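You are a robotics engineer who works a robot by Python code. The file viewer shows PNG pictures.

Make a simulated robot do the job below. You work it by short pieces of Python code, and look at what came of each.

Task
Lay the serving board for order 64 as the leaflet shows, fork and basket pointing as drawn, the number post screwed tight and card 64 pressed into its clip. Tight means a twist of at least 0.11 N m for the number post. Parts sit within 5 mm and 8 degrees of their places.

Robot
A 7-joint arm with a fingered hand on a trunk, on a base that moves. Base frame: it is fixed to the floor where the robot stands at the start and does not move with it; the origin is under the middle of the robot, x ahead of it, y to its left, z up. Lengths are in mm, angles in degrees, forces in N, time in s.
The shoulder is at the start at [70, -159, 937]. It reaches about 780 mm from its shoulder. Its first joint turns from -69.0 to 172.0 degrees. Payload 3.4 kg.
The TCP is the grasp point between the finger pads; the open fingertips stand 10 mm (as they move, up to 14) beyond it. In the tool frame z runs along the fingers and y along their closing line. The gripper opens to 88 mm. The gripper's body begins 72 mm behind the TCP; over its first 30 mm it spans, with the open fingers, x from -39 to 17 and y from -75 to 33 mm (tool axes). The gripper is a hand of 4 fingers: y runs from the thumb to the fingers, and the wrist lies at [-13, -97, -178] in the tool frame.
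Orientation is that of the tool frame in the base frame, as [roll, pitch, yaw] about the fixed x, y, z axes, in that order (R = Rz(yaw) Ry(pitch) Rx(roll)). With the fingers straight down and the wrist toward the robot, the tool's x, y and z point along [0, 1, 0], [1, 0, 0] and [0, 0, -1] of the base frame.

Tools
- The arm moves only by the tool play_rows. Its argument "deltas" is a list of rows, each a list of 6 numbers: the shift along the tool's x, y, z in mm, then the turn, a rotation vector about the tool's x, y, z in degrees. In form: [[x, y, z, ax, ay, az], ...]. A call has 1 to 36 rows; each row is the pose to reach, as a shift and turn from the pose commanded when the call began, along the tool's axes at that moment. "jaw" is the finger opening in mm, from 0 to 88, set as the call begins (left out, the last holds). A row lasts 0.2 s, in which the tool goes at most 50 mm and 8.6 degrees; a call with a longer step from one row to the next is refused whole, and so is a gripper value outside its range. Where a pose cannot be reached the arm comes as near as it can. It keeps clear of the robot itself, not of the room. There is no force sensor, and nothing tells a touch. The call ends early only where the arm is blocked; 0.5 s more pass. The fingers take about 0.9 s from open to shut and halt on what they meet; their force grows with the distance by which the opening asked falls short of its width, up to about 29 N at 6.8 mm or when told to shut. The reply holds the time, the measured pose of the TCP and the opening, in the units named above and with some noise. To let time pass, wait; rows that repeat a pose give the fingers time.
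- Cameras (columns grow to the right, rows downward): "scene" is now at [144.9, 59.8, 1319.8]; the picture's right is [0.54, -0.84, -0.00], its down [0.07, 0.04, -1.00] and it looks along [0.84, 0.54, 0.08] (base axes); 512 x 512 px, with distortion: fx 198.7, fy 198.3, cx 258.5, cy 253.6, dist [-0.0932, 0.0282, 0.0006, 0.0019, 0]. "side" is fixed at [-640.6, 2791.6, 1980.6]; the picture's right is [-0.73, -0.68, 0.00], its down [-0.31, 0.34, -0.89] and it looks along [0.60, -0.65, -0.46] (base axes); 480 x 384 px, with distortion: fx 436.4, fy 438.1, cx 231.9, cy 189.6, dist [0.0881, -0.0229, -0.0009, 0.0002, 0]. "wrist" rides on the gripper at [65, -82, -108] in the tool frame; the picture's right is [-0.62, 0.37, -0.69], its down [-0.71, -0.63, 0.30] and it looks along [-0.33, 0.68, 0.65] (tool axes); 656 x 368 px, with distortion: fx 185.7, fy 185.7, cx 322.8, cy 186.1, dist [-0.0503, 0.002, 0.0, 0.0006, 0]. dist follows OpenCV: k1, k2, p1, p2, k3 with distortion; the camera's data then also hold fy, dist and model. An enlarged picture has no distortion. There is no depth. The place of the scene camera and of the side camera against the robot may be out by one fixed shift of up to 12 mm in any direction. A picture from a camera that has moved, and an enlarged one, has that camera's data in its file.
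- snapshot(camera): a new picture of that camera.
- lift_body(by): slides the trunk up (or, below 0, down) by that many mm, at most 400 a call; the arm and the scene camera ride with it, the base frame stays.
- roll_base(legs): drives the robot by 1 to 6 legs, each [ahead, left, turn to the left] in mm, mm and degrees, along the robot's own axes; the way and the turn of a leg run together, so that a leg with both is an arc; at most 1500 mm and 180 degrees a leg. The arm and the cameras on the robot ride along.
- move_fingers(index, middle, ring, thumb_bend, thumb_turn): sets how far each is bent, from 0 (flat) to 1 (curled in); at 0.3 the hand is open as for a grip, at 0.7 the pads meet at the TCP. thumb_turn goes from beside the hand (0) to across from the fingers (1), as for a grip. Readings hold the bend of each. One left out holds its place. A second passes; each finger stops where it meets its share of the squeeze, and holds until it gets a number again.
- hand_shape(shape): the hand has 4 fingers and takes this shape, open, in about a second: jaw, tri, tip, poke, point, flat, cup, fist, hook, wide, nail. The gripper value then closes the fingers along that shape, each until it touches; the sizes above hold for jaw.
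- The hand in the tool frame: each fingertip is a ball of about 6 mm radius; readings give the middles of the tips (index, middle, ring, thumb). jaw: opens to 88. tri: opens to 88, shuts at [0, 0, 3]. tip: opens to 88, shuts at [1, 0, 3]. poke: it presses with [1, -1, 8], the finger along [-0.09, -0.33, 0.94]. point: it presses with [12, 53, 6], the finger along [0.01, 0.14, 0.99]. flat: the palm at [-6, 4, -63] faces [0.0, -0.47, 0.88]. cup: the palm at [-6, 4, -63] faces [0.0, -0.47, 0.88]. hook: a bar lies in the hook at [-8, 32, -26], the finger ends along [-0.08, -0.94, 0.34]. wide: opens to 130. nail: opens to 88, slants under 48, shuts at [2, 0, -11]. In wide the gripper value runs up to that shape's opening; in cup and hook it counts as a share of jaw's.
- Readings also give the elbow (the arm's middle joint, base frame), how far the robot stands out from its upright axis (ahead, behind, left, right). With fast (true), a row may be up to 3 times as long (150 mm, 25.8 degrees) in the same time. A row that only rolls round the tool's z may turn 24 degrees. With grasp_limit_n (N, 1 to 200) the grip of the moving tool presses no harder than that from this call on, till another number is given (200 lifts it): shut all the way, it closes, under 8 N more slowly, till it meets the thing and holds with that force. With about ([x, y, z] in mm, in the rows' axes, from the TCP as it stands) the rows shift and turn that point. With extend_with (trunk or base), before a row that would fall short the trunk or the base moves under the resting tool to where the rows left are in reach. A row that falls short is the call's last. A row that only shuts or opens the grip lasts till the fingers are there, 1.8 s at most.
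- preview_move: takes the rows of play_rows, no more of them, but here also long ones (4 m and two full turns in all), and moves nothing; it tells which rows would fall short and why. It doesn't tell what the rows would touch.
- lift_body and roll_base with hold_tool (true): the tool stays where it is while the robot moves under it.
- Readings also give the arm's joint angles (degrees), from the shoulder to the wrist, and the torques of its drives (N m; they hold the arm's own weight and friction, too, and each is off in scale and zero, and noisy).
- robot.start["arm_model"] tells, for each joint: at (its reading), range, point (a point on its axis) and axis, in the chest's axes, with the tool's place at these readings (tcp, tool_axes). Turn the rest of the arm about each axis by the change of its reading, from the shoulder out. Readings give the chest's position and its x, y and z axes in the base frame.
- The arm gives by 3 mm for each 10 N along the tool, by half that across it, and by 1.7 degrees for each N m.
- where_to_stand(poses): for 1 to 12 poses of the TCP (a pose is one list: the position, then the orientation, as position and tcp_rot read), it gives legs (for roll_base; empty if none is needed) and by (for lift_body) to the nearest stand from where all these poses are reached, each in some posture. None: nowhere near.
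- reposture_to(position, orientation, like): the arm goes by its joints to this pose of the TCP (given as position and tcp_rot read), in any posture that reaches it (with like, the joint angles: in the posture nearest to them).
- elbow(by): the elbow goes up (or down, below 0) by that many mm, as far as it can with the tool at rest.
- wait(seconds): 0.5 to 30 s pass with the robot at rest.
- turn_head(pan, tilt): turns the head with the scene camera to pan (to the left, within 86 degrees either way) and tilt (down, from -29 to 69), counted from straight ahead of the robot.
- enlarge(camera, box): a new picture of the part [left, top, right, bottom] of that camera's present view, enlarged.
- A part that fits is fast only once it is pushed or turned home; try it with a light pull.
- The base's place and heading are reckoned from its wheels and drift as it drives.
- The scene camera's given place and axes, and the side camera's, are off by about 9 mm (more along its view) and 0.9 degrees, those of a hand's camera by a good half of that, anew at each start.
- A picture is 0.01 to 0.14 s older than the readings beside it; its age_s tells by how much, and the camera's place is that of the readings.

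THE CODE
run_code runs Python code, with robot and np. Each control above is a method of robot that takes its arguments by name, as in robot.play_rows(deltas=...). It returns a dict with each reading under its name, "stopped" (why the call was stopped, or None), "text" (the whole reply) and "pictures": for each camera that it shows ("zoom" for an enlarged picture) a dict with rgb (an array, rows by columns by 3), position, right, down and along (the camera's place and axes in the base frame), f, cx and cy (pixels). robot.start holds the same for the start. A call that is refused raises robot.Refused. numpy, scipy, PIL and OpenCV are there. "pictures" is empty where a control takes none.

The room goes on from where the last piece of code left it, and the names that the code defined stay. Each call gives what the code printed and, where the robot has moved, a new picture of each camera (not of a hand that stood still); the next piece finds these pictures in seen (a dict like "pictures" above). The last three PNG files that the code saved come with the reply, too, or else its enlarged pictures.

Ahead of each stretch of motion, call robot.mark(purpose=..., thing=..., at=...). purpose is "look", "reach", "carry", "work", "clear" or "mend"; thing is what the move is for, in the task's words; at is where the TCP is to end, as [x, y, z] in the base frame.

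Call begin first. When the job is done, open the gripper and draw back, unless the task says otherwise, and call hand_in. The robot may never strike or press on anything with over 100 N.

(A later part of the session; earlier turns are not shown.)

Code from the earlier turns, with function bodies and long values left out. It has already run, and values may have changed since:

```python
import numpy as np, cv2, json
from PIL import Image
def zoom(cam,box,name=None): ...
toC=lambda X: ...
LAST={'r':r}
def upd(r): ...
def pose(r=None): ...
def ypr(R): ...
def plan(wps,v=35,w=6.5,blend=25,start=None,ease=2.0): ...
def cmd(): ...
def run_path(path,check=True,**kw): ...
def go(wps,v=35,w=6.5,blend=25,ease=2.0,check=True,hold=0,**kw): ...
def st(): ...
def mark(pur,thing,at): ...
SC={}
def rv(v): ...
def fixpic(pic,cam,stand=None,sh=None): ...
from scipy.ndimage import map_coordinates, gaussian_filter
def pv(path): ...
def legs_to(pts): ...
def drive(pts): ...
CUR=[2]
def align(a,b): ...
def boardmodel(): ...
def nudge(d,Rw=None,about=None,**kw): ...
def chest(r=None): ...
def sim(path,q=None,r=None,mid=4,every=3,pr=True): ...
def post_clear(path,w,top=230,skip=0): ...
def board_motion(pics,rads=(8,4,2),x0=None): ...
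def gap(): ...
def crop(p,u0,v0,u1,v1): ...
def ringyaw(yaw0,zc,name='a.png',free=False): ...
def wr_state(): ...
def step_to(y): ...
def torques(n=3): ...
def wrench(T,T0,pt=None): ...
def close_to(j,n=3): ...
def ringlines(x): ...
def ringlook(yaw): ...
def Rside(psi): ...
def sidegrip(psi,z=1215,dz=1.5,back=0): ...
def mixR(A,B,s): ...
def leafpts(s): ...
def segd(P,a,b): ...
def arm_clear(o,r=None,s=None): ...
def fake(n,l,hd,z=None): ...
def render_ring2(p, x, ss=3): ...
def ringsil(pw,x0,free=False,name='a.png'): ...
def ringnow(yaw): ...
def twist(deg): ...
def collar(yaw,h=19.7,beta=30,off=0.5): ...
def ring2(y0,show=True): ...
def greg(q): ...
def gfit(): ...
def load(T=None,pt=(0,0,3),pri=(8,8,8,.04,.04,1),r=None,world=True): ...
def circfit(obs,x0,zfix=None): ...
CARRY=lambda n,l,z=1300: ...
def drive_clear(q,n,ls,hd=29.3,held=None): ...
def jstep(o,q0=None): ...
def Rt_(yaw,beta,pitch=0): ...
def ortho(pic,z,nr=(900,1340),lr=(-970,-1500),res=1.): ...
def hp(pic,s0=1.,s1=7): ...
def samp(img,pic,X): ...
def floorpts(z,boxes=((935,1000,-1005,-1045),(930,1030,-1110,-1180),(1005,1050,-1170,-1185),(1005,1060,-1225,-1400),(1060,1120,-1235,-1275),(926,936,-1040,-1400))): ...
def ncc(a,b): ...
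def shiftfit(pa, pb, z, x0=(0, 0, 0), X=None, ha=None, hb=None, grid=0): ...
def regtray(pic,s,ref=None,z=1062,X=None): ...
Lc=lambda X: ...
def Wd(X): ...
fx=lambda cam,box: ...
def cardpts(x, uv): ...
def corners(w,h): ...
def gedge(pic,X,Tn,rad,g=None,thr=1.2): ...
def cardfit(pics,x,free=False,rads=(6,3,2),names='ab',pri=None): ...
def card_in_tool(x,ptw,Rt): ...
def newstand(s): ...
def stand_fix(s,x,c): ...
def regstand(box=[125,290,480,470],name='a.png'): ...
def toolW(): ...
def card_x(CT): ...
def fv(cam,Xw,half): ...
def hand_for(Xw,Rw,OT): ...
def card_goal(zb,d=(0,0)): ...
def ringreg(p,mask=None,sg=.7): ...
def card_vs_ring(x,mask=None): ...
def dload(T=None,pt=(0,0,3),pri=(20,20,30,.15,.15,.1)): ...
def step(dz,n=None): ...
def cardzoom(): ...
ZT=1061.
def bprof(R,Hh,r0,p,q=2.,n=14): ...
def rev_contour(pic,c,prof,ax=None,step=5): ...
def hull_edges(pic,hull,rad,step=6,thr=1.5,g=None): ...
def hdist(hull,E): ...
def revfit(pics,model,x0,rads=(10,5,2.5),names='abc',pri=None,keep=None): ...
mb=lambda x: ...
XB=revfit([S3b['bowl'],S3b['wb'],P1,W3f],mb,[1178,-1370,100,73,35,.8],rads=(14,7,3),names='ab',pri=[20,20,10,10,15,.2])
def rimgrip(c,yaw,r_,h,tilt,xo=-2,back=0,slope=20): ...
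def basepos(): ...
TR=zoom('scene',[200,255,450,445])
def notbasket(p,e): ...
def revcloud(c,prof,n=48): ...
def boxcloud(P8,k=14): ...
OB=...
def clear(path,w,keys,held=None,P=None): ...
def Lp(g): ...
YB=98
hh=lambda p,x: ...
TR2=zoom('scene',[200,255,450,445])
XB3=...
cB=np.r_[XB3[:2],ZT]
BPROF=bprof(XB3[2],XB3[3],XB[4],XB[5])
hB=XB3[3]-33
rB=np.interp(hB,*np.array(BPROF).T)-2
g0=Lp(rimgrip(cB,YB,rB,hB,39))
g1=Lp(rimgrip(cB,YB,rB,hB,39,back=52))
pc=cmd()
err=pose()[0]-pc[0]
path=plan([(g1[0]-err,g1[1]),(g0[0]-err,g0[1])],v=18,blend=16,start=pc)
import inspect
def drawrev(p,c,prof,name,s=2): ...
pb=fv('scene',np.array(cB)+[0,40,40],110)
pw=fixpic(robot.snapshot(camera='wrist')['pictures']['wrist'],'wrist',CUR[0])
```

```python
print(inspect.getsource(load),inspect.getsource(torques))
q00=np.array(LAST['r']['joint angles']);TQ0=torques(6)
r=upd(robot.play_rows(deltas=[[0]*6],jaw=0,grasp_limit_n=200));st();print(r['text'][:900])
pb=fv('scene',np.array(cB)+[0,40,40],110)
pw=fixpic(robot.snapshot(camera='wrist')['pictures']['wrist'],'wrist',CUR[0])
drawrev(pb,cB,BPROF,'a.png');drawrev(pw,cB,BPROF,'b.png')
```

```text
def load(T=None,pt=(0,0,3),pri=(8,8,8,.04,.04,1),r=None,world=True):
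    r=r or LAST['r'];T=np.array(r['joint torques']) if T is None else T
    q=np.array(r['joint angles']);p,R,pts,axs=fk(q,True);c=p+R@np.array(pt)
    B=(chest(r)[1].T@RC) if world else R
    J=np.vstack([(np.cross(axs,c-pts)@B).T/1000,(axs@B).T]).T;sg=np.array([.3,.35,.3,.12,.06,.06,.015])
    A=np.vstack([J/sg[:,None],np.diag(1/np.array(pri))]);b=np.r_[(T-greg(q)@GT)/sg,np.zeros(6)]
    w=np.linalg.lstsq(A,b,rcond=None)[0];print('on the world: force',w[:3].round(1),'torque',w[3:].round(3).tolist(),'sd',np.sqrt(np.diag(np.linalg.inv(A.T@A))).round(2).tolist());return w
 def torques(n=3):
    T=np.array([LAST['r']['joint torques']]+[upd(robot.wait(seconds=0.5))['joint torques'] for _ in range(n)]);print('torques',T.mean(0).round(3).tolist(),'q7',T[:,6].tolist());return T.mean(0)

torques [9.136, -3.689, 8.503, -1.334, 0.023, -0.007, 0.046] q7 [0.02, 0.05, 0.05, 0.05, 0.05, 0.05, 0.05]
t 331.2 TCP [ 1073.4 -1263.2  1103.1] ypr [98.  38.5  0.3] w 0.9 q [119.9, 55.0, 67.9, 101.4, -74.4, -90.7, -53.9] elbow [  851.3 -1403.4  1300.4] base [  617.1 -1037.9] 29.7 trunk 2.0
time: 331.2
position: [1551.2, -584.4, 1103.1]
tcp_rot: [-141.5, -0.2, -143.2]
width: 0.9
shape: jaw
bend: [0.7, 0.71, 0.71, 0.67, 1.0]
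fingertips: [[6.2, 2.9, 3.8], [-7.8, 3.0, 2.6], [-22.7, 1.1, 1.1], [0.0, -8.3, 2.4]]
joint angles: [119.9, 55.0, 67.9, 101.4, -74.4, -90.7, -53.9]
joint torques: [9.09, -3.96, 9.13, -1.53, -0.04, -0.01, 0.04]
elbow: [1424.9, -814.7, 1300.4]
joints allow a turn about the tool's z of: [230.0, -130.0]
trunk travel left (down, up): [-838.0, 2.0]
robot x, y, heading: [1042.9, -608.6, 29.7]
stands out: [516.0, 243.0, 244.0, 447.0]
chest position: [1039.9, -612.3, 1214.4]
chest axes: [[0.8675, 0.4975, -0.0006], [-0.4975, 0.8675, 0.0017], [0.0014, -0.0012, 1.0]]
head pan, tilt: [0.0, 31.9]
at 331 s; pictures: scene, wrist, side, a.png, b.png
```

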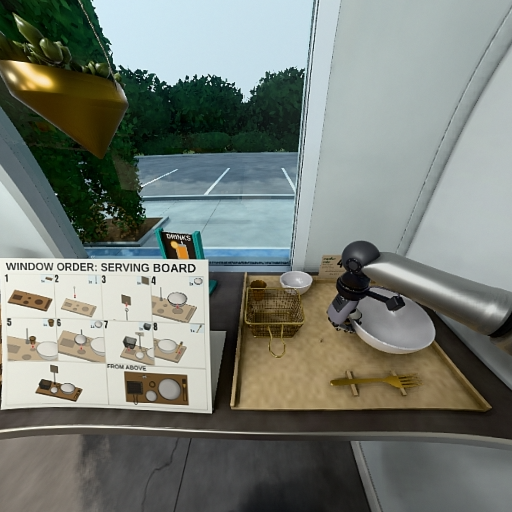

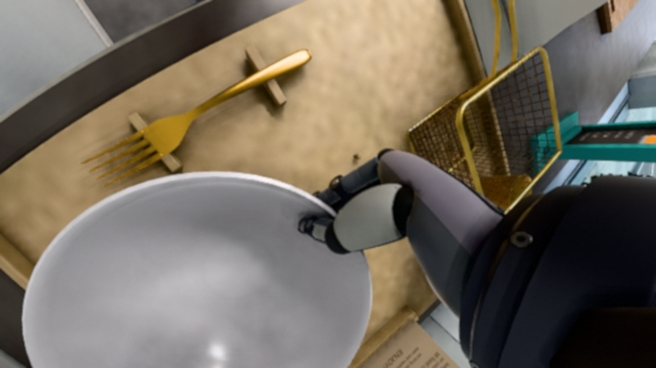

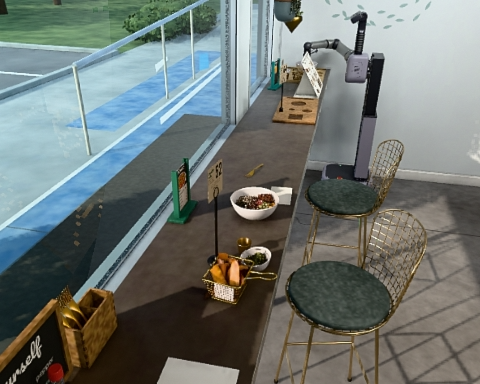

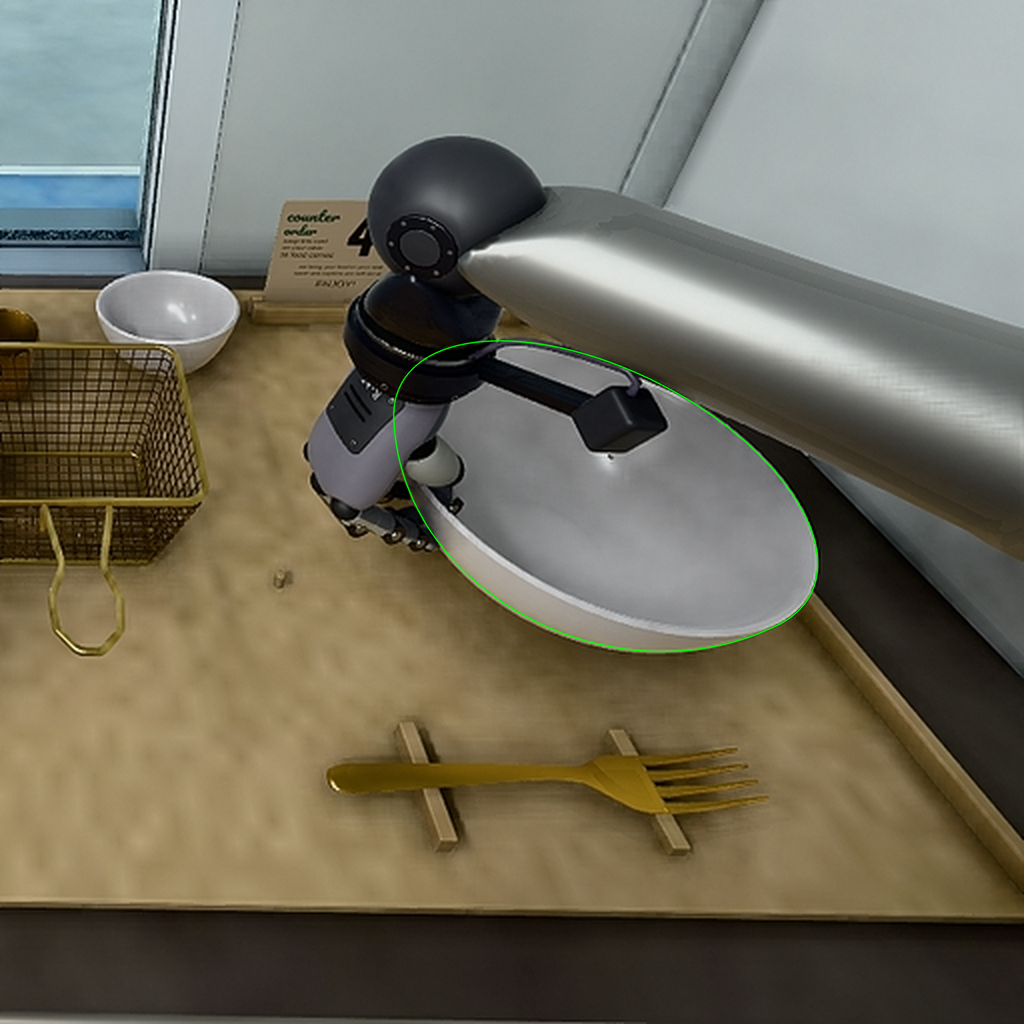

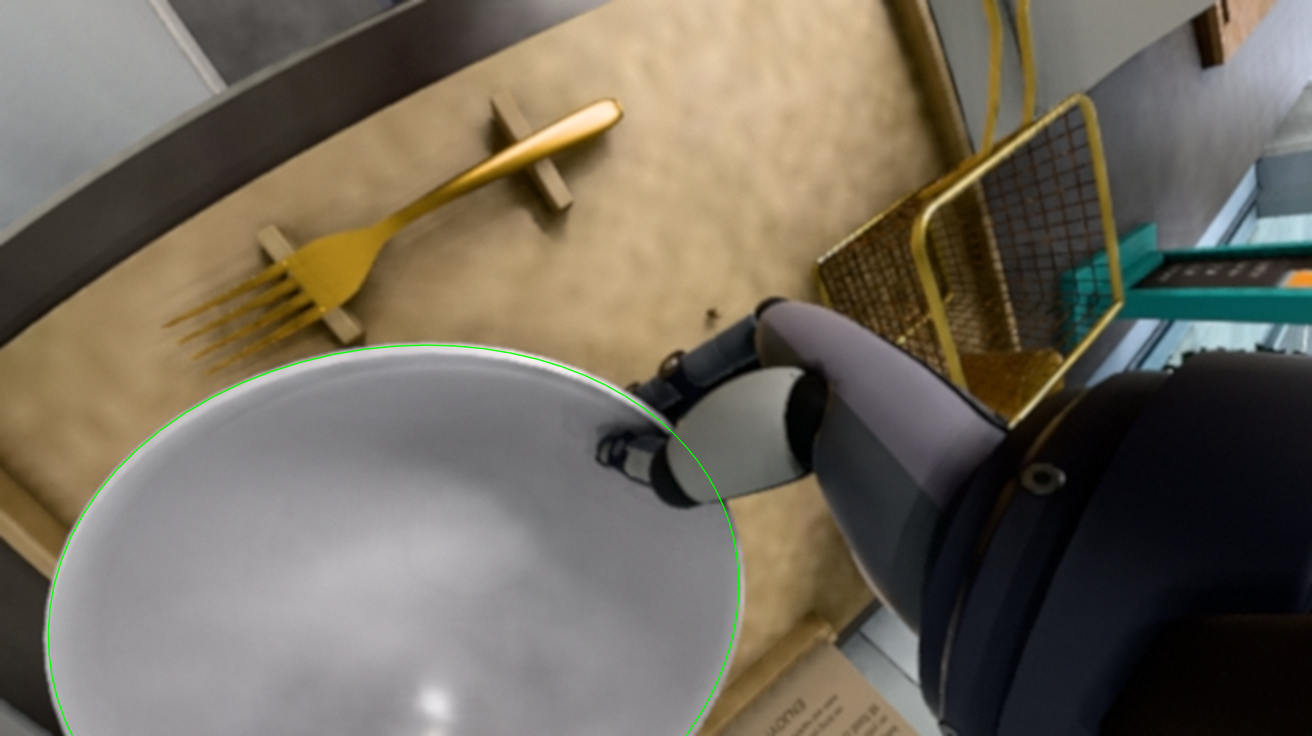

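```python
pT,RT=toolW();OT0=(RT.T@(np.array(cB)-pT),RT.T)
mark('carry','large bowl',cmd()[0]+[0,0,35])
r=nudge([0,0,35],v=12,ease=2);print(r['fingertips'],r['bend'])
pT,RT=toolW();cN=pT+RT@OT0[0];print(cN)
pb=fv('scene',cN+[0,20,40],120)
pw=fixpic(robot.snapshot(camera='wrist')['pictures']['wrist'],'wrist',CUR[0])
drawrev(pb,cN,BPROF,'a.png');drawrev(pw,cN,BPROF,'b.png')
```

```text
t 332.6 TCP [ 1073.4 -1261.5  1137.3] ypr [97.8 38.5 -0. ] w 0.1 q [121.6, 54.1, 71.3, 99.1, -72.5, -95.4, -54.4] elbow [  850.6 -1401.7  1305.5] base [  617.  -1037.9] 29.7 trunk 2.0
[[5.0, 4.2, 3.5], [-6.8, 4.0, 2.3], [-23.3, 0.5, 0.6], [1.4, -8.1, 2.1]] [0.69, 0.71, 0.72, 0.67, 1.0]
[ 1096.6 -1356.3  1095.2]
at 333 s; pictures: scene, wrist, side, a.png, b.png
```

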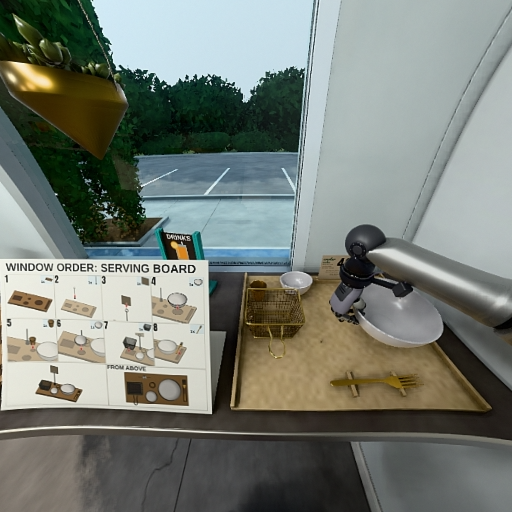

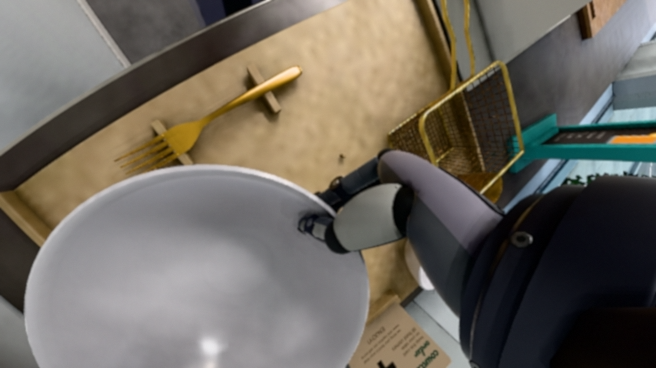

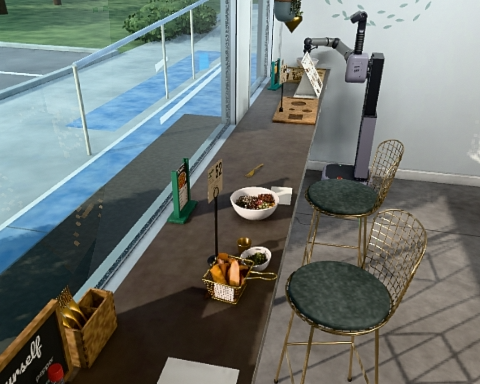

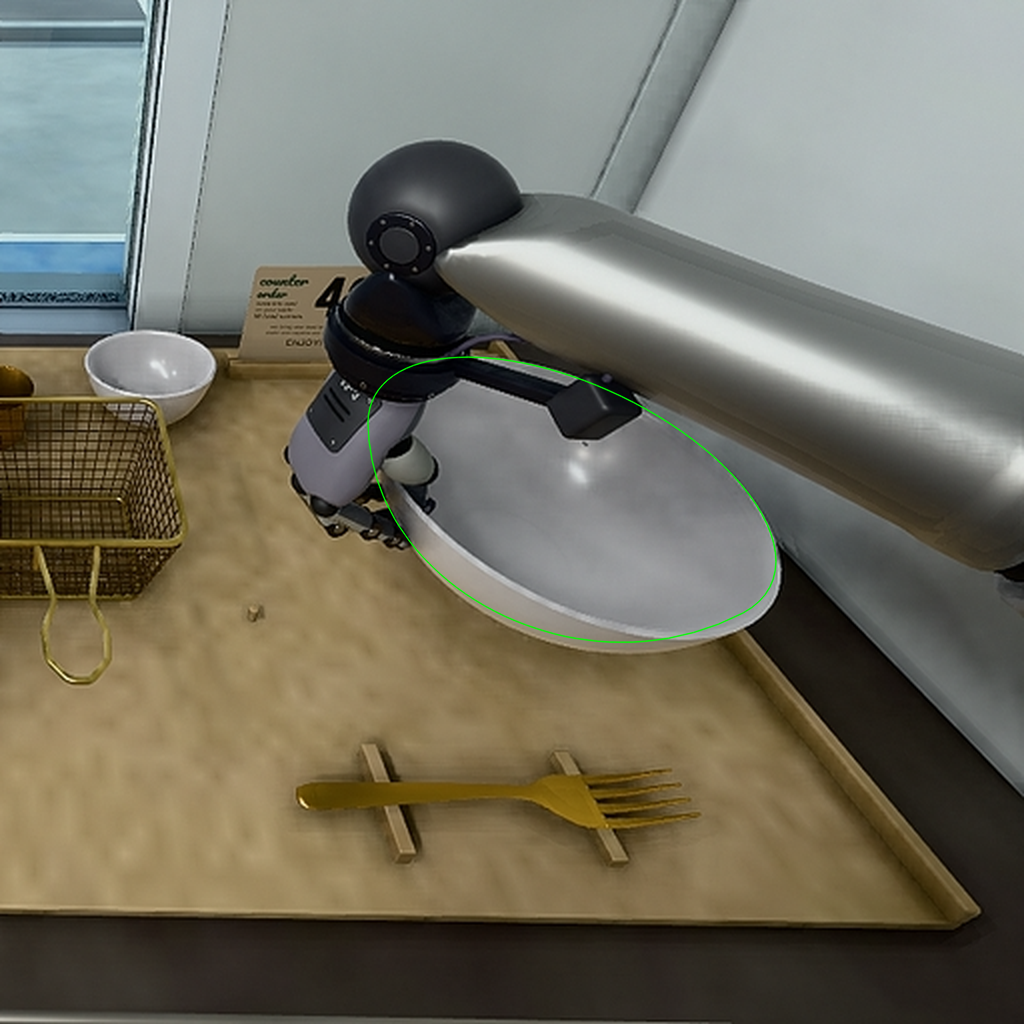

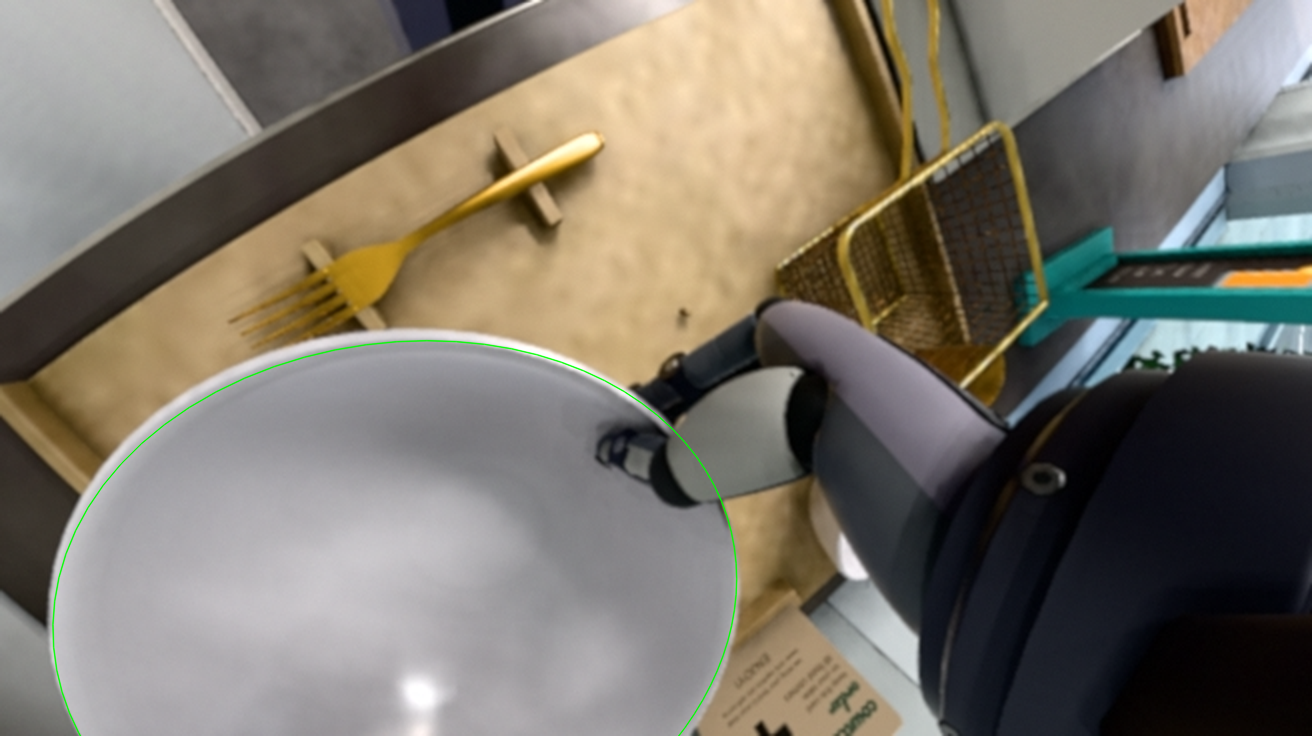

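```python
def mbt(x): return (np.array(x[:3]),BPROF,np.array([np.tan(np.radians(x[3])),np.tan(np.radians(x[4])),1.]))
def nothand(p,e):
    # drop edge points that lie on the hand or arm (dark on either side)
    g=gaussian_filter(p['rgb'].astype(float).mean(2),1);c=e.mean(0);d=(c-e);d/=np.linalg.norm(d,axis=1)[:,None]
    v=np.array([g[int(np.clip(y,0,g.shape[0]-1)),int(np.clip(x,0,g.shape[1]-1))] for x,y in e+d*3])
    return v>110
def bowlfit(c0,ax0=(0,0),rads=(10,5,2.5)):
    pb=fv('scene',np.array(c0)+[0,0,40],120);pw=fixpic(robot.snapshot(camera='wrist')['pictures']['wrist'],'wrist',CUR[0])
    x=revfit([pb,pw],mbt,np.r_[c0,ax0],rads=rads,pri=[15,15,15,6,6],keep=nothand);return x,pb,pw
x,pb,pw=bowlfit(cN);PW1=pw
print(x[:3]-cN)
w=load();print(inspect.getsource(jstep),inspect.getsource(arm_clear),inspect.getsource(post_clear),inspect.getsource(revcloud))
```

```text
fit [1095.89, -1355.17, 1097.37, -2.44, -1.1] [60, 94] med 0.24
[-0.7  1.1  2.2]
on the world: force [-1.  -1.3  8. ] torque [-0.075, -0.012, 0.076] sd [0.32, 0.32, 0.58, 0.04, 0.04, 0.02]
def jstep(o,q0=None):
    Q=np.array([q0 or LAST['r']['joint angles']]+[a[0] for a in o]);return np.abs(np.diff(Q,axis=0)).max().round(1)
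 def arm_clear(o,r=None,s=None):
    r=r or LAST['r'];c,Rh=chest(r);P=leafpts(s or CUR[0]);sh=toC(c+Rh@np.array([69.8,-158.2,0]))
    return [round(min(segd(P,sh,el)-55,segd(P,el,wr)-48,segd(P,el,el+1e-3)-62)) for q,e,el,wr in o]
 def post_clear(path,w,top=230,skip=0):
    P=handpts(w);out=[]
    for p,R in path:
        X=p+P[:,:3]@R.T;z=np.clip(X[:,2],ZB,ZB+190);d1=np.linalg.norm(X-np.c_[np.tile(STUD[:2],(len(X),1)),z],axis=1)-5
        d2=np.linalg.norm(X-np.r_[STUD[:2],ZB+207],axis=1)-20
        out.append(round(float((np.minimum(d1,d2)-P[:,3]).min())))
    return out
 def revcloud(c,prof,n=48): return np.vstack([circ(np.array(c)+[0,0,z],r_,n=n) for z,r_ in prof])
at 333 s; pictures: a.png, b.png
```

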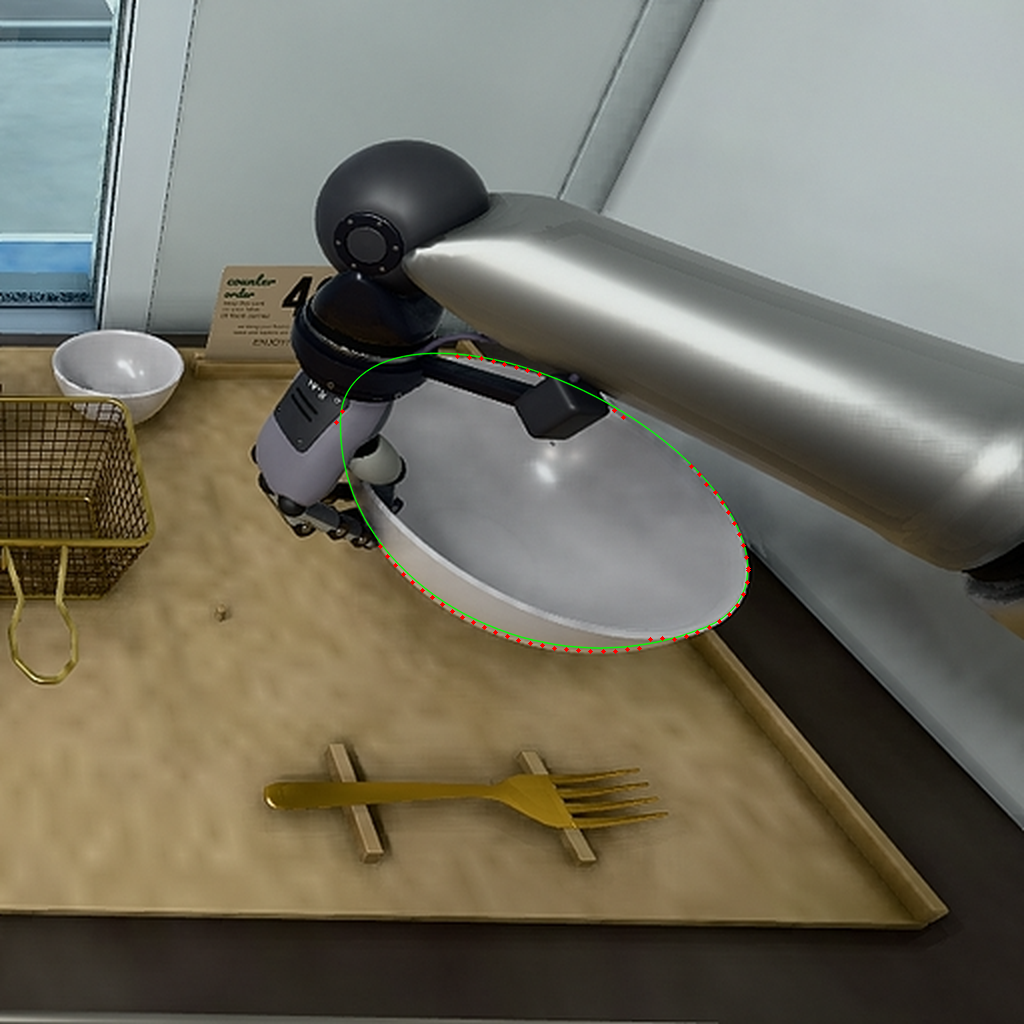

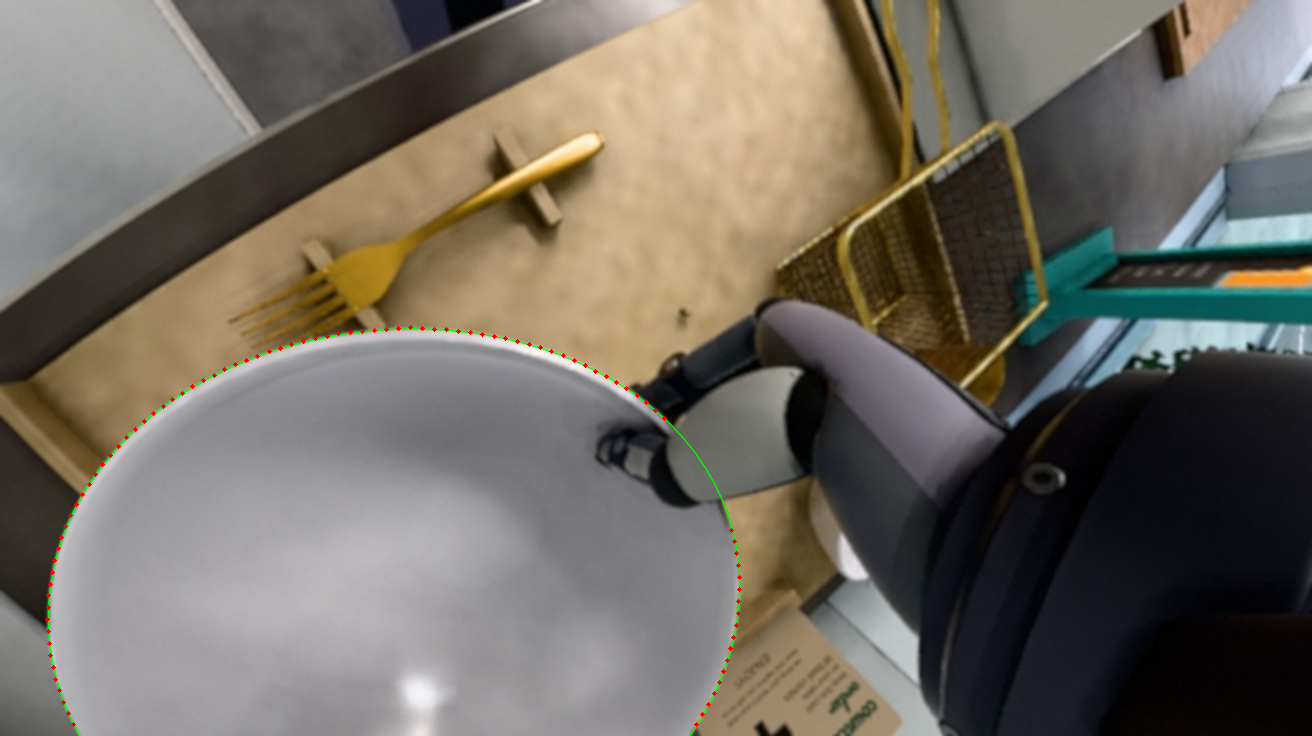

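```python
pT,RT=toolW();ax=mbt(x)[2];ax/=np.linalg.norm(ax);Rb=align(np.array([0,0,1.]),ax)
OTB=(RT.T@(x[:3]-pT),RT.T@Rb)
heldB=(OTB[0]+revcloud([0,0,0],BPROF[::2]+[BPROF[-1]],24)@OTB[1].T)
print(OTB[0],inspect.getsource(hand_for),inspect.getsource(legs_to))
bw=Wd([617.1,-1037.9,0]);print('base world',bw,SC[5])
for (dn,dl,z,yw) in [(300,-220,1175,0),(290,-230,1190,0),(285,-240,1200,0)]:
    gc=hand_for(np.array([bw[0]+dn,bw[1]+dl,z]),rv([0,0,yw]),OTB)
    g_up=hand_for(np.array([1070,-1345,1150]),rv([0,0,0]),OTB)
    path=plan([g_up,gc],v=30,start=cmd())
    o=sim(path,pr=False);print(gc[0],ypr(gc[1]),len(path),jstep(o),o[-1][0].round(),o[-1][1],o[-1][2].round(),o[-1][3].round(),pv(path))
    clear(path,2,['bask','small'],held=heldB)
    res=[]
    for t in np.linspace(0,1,16):
        b=Lc([bw[0]+(545-bw[0])*t,bw[1]+(-150-bw[1])*t,0]);res.append(drive_clear(o[-1][0],b[0],[b[1]],29.7,held=heldB)[0].tolist())
    print(res)
```

```text
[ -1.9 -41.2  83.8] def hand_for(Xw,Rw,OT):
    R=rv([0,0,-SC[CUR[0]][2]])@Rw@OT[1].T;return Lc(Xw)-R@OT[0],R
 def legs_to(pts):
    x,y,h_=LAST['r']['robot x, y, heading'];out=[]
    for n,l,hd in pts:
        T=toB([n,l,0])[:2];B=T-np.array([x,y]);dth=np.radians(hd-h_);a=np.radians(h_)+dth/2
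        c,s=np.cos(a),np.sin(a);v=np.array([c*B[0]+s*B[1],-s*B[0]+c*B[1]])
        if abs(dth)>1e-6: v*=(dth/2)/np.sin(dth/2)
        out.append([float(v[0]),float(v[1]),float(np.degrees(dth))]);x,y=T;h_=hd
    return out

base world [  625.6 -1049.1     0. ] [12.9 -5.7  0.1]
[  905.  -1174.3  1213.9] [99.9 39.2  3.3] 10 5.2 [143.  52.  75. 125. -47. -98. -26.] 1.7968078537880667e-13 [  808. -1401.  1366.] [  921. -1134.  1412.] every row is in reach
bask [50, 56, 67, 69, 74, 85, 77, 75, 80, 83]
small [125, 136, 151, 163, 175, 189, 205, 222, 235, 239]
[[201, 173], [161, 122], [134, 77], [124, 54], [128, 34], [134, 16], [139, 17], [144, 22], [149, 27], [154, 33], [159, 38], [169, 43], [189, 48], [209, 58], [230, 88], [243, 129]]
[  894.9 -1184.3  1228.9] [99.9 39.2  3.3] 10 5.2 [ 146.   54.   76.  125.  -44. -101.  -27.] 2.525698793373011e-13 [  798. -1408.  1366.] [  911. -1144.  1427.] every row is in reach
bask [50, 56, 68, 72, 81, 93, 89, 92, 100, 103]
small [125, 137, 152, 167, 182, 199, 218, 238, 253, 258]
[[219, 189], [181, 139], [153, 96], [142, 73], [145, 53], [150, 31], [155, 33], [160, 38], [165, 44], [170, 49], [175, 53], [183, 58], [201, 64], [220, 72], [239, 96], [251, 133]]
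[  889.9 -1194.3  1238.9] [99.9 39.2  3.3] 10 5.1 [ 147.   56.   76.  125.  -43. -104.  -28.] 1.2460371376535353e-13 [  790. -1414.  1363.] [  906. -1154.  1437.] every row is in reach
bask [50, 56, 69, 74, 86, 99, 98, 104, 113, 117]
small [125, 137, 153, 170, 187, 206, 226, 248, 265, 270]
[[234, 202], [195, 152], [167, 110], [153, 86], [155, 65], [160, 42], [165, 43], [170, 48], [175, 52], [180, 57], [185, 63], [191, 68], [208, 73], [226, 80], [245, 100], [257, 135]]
at 333 s; pictures: scene, wrist, side
```

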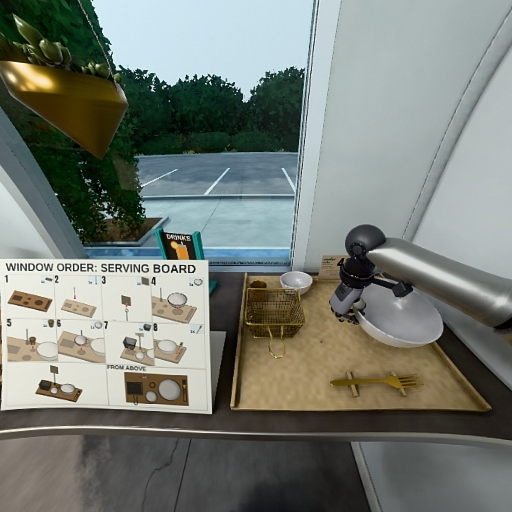

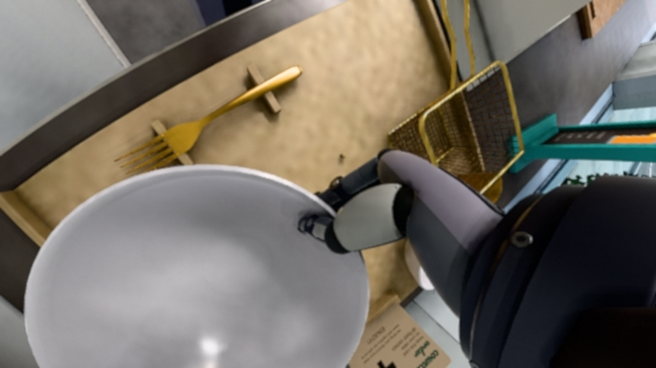

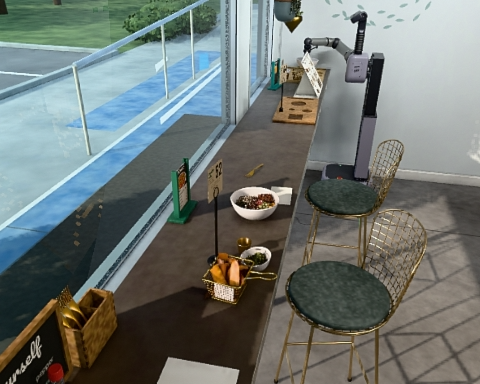

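```python
def self_clear(o,path,held,r=None):
    r=r or LAST['r'];c,Rh=chest(r);sh=toC(c+Rh@np.array([69.8,-158.2,0]));out=[]
    for (q,e,el,wr),(p,R) in zip(o,path):
        X=p+held@R.T;out.append(round(min(segd(X,sh,el)-62,segd(X,el,wr)-55)))
    return out
RES=[]
for dn in (290,320,350):
  for dl in (-140,-180,-220):
    for z in (1175,1230):
      for yw in (0,-15):
        gc=hand_for(np.array([bw[0]+dn,bw[1]+dl,z]),rv([0,0,yw]),OTB)
        g_up=hand_for(np.array([1060,-1340,1165]),rv([0,0,0]),OTB)
        path=plan([g_up,gc],v=30,start=cmd())
        o=sim(path,pr=False);res=[]
        for t in np.linspace(0,.6,10):
            b=Lc([bw[0]+(545-bw[0])*t,bw[1]+(-150-bw[1])*t,0]);res.append(drive_clear(o[-1][0],b[0],[b[1]],29.7,held=heldB)[0].tolist())
        print(dn,dl,z,yw,'self',min(self_clear(o,path,heldB)),'leaf',np.min(res,0),o[-1][0].round(),round(o[-1][1],1))
```

```text
290 -140 1175 0 self 26 leaf [128  17] [142.  36.  78. 121. -43. -91. -18.] 0.0
290 -140 1175 -15 self 24 leaf [102  17] [141.  36.  75. 116. -44. -91.  -8.] 0.0
290 -140 1230 0 self 16 leaf [163  44] [147.  34.  80. 112. -37. -98. -21.] 0.0
290 -140 1230 -15 self 12 leaf [142  44] [146.  33.  76. 107. -39. -98. -12.] 0.0
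290 -180 1175 0 self 21 leaf [130  22] [143.  45.  77. 125. -44. -94. -21.] 0.0
290 -180 1175 -15 self 19 leaf [106  22] [143.  43.  73. 119. -46. -94. -12.] 0.0
290 -180 1230 0 self 8 leaf [165  48] [ 148.   42.   79.  116.  -38. -101.  -24.] 0.0
290 -180 1230 -15 self 4 leaf [146  48] [ 147.   41.   75.  110.  -40. -101.  -15.] 0.0
290 -220 1175 0 self 18 leaf [132  24] [144.  53.  76. 127. -46. -98. -25.] 0.0
290 -220 1175 -15 self 15 leaf [107  24] [144.  51.  72. 122. -48. -98. -15.] 0.0
290 -220 1230 0 self 6 leaf [167  51] [ 149.   50.   77.  118.  -40. -105.  -28.] 0.0
290 -220 1230 -15 self 1 leaf [146  51] [ 148.   48.   73.  113.  -42. -104.  -18.] 0.0
320 -140 1175 0 self 46 leaf [104   1] [140.  35.  76. 116. -45. -92. -22.] 0.0
320 -140 1175 -15 self 43 leaf [81  2] [139.  34.  73. 110. -46. -92. -13.] 0.0
320 -140 1230 0 self 34 leaf [144  18] [145.  33.  78. 107. -40. -99. -26.] 0.0
320 -140 1230 -15 self 28 leaf [126  18] [144.  31.  74. 101. -41. -99. -16.] 0.0
320 -180 1175 0 self 42 leaf [107   1] [141.  43.  75. 119. -47. -95. -25.] 0.0
320 -180 1175 -15 self 39 leaf [84  1] [140.  41.  72. 113. -48. -94. -16.] 0.0
320 -180 1230 0 self 28 leaf [146  23] [ 146.   40.   76.  110.  -41. -101.  -28.] 0.0
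320 -180 1230 -15 self 22 leaf [129  23] [ 145.   38.   73.  105.  -43. -101.  -19.] 0.0
320 -220 1175 0 self 40 leaf [108   2] [142.  51.  73. 122. -49. -98. -29.] 0.0
320 -220 1175 -15 self 35 leaf [85  2] [141.  49.  70. 116. -50. -98. -19.] 0.0
320 -220 1230 0 self 25 leaf [147  25] [ 147.   47.   75.  113.  -43. -105.  -32.] 0.0
320 -220 1230 -15 self 19 leaf [129  26] [ 146.   45.   72.  107.  -45. -104.  -22.] 0.0
350 -140 1175 0 self 65 leaf [82  1] [138.  33.  74. 110. -47. -92. -26.] 0.0
350 -140 1175 -15 self 60 leaf [63 -3] [137.  31.  72. 104. -48. -93. -17.] 0.0
350 -140 1230 0 self 49 leaf [127   2] [143.  31.  76. 101. -42. -99. -30.] 0.0
350 -140 1230 -15 self 43 leaf [114   2] [142.  29.  72.  95. -43. -99. -20.] 0.0
350 -180 1175 0 self 61 leaf [86  1] [139.  41.  73. 113. -49. -95. -29.] 0.0
350 -180 1175 -15 self 56 leaf [66 -5] [138.  39.  70. 107. -50. -95. -20.] 0.0
350 -180 1230 0 self 45 leaf [130   2] [ 144.   38.   74.  105.  -44. -102.  -32.] 0.0
350 -180 1230 -15 self 38 leaf [116   2] [ 143.   35.   71.   98.  -45. -101.  -23.] 0.0
350 -220 1175 0 self 59 leaf [86  1] [140.  48.  72. 116. -51. -98. -33.] 0.0
350 -220 1175 -15 self 53 leaf [67 -7] [139.  46.  70. 109. -53. -98. -23.] 0.0
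350 -220 1230 0 self 43 leaf [130   3] [ 145.   45.   73.  107.  -46. -105.  -36.] 0.0
350 -220 1230 -15 self 36 leaf [116   4] [ 144.   42.   70.  101.  -47. -104.  -26.] 0.0
at 333 s; pictures: none, as the robot has not moved
```

```python
gc=hand_for(np.array([bw[0]+350,bw[1]-240,1195]),rv([0,0,0]),OTB)
g_up=hand_for(np.array([1075,-1345,1160]),rv([0,0,0]),OTB)
path=plan([g_up,gc],v=24,start=cmd());o=sim(path,pr=False)
print(len(path),self_clear(o,path,heldB),pv(path));clear(path,2,['bask'],held=heldB)
way=np.array([bw[:2],[490,-850],[535,-125]])
res=[]
for a,b in zip(way[:-1],way[1:]):
    for t in np.linspace(0,1,9):
        c=Lc(np.r_[a+(b-a)*t,0]);res.append(drive_clear(o[-1][0],c[0],[c[1]],29.7,held=heldB)[0].tolist())
print(res)
assert np.min(res)>40 and min(self_clear(o,path,heldB))>35
mark('carry','large bowl',gc[0])
r=run_path(path);st();print(r['fingertips'],r['stands out'])
pT,RT=toolW();cN=pT+RT@OTB[0];x,pb,pw=bowlfit(cN,rads=(6,3));print(x[:3]-cN)
```

```text
10 [98, 91, 83, 76, 73, 70, 68, 65, 56, 53] every row is in reach
bask [50, 55, 67, 77, 81, 87, 94, 100, 98, 98]
[[205, 183], [191, 162], [180, 144], [172, 129], [168, 117], [169, 111], [173, 111], [182, 115], [194, 121], [194, 121], [189, 74], [185, 63], [181, 59], [177, 56], [174, 51], [194, 47], [225, 61], [252, 117]]
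t 335.1 TCP [  955.  -1196.9  1233. ] ypr [99.9 39.1  3.2] w 0.2 q [139.9, 51.6, 75.3, 113.7, -51.5, -104.2, -35.2] elbow [  816.6 -1396.2  1360. ] base [  617.1 -1037.9] 29.7 trunk 2.0
[[5.0, 4.2, 3.5], [-6.8, 4.0, 2.3], [-22.3, -1.2, 0.2], [1.4, -8.1, 2.1]] [406.0, 243.0, 244.0, 431.0]
fit [973.77, -1291.3, 1191.9, -0.45, 0.18] [85, 93] med 0.24
[-2.1  0.1 -2. ]
at 335 s; pictures: scene, wrist, side, a.png, b.png
```

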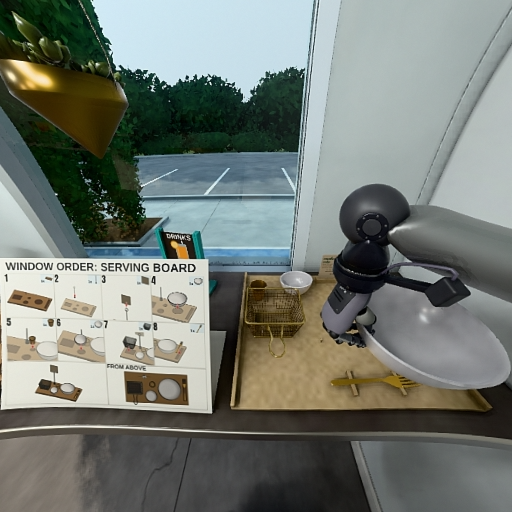

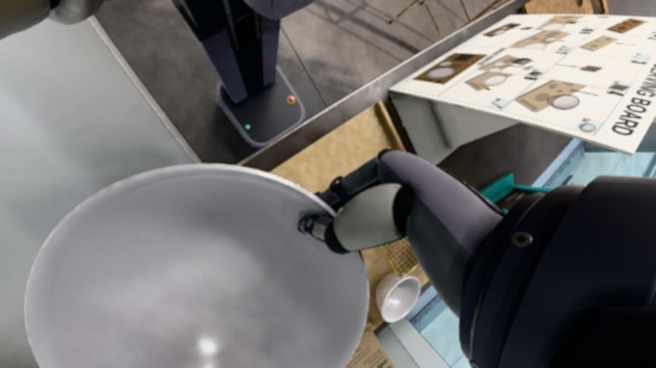

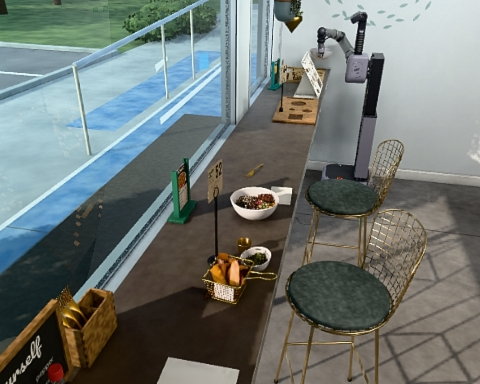

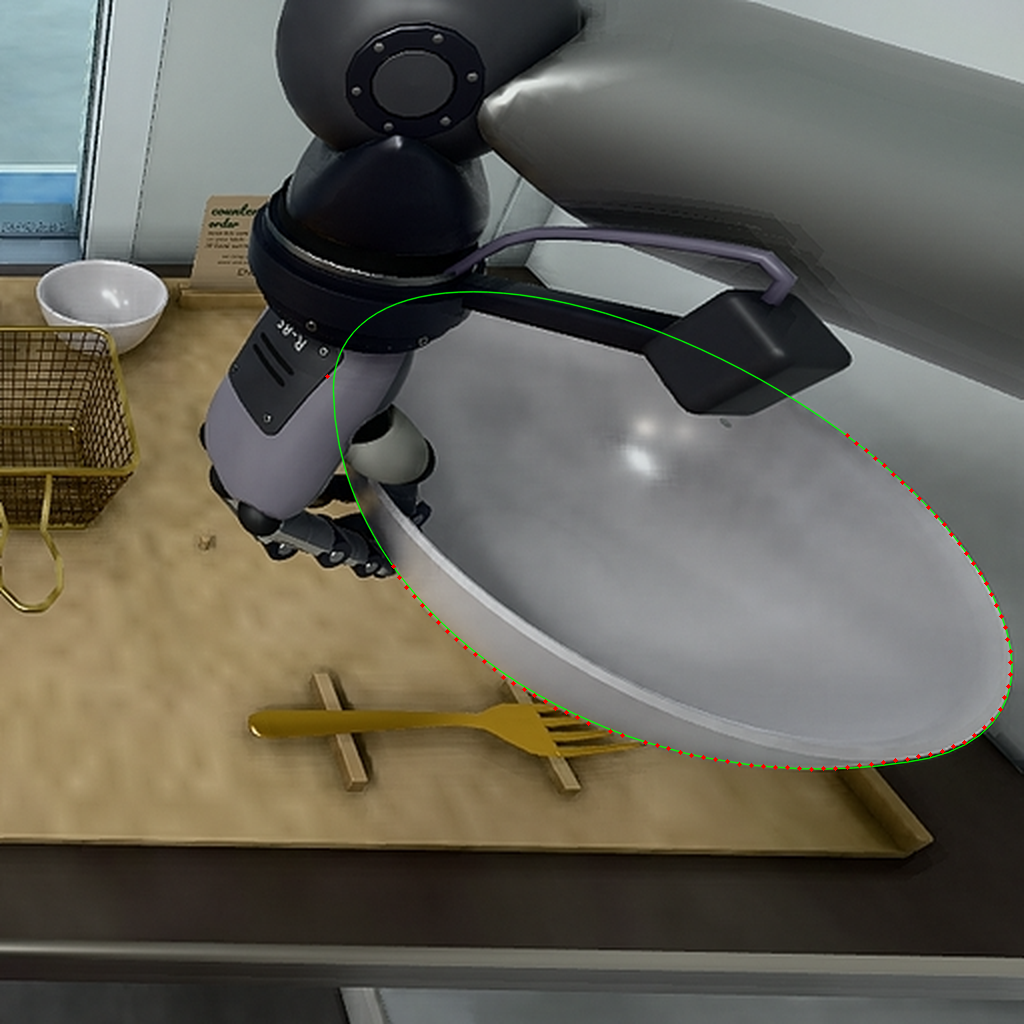

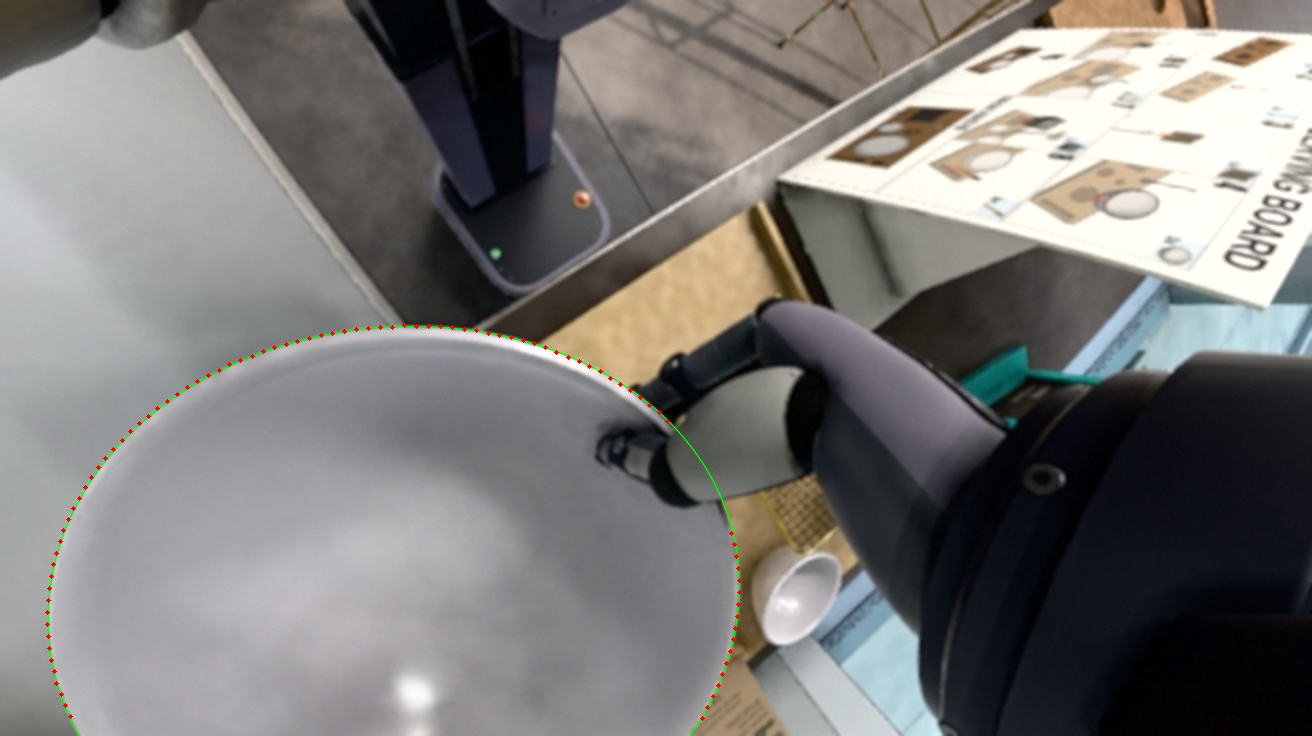

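```python
S5b={'ws':fv('wrist',[1262,-1157,1085],75),'small':fv('scene',[1262,-1157,1085],75),'cup':fv('scene',[1240,-1040,1085],60),'fork':fv('scene',[963,-1290,1070],120),'bask':fv('scene',[1090,-1078,1110],130)}
pT,RT=toolW();ax=mbt(x)[2];ax/=np.linalg.norm(ax);Rb=align(np.array([0,0,1.]),ax);OTB=(RT.T@(x[:3]-pT),RT.T@Rb)
a=Lc([487,-850,0]);b=Lc([530,-125,0])
mark('carry','large bowl',pose()[0]+np.r_[b[:2]-[617.1,-1037.9],0])
r=drive([(a[0],a[1],29.5),(b[0],b[1],29.5)]);print(r['stopped'],r['fingertips'])
newstand(6);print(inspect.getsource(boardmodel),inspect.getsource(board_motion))
```

```text
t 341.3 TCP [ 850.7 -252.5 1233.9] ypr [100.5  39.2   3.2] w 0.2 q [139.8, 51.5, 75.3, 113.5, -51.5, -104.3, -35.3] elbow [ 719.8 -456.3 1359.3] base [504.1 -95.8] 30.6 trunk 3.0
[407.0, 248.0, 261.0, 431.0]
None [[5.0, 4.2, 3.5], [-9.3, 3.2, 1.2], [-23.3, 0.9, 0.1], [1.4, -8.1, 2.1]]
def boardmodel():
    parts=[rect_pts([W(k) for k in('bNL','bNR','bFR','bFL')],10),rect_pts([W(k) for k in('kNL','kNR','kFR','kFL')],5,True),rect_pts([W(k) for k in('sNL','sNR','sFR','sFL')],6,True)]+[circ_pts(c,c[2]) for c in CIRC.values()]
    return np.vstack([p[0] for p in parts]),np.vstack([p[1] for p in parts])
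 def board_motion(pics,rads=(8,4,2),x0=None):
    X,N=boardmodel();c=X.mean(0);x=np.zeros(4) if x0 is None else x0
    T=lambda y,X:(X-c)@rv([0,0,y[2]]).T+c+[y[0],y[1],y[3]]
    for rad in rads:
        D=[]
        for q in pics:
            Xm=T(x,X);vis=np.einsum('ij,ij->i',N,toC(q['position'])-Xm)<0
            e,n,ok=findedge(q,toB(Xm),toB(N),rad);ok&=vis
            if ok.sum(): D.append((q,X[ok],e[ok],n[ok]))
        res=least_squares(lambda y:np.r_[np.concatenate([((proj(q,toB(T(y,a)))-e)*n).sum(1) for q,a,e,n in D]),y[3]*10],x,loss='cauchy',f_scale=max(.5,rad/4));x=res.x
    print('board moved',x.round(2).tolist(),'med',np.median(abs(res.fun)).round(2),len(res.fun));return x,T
at 341 s; pictures: scene, wrist, side, 1106_zoom.png, 1108_zoom.png, 1110_zoom.png
```

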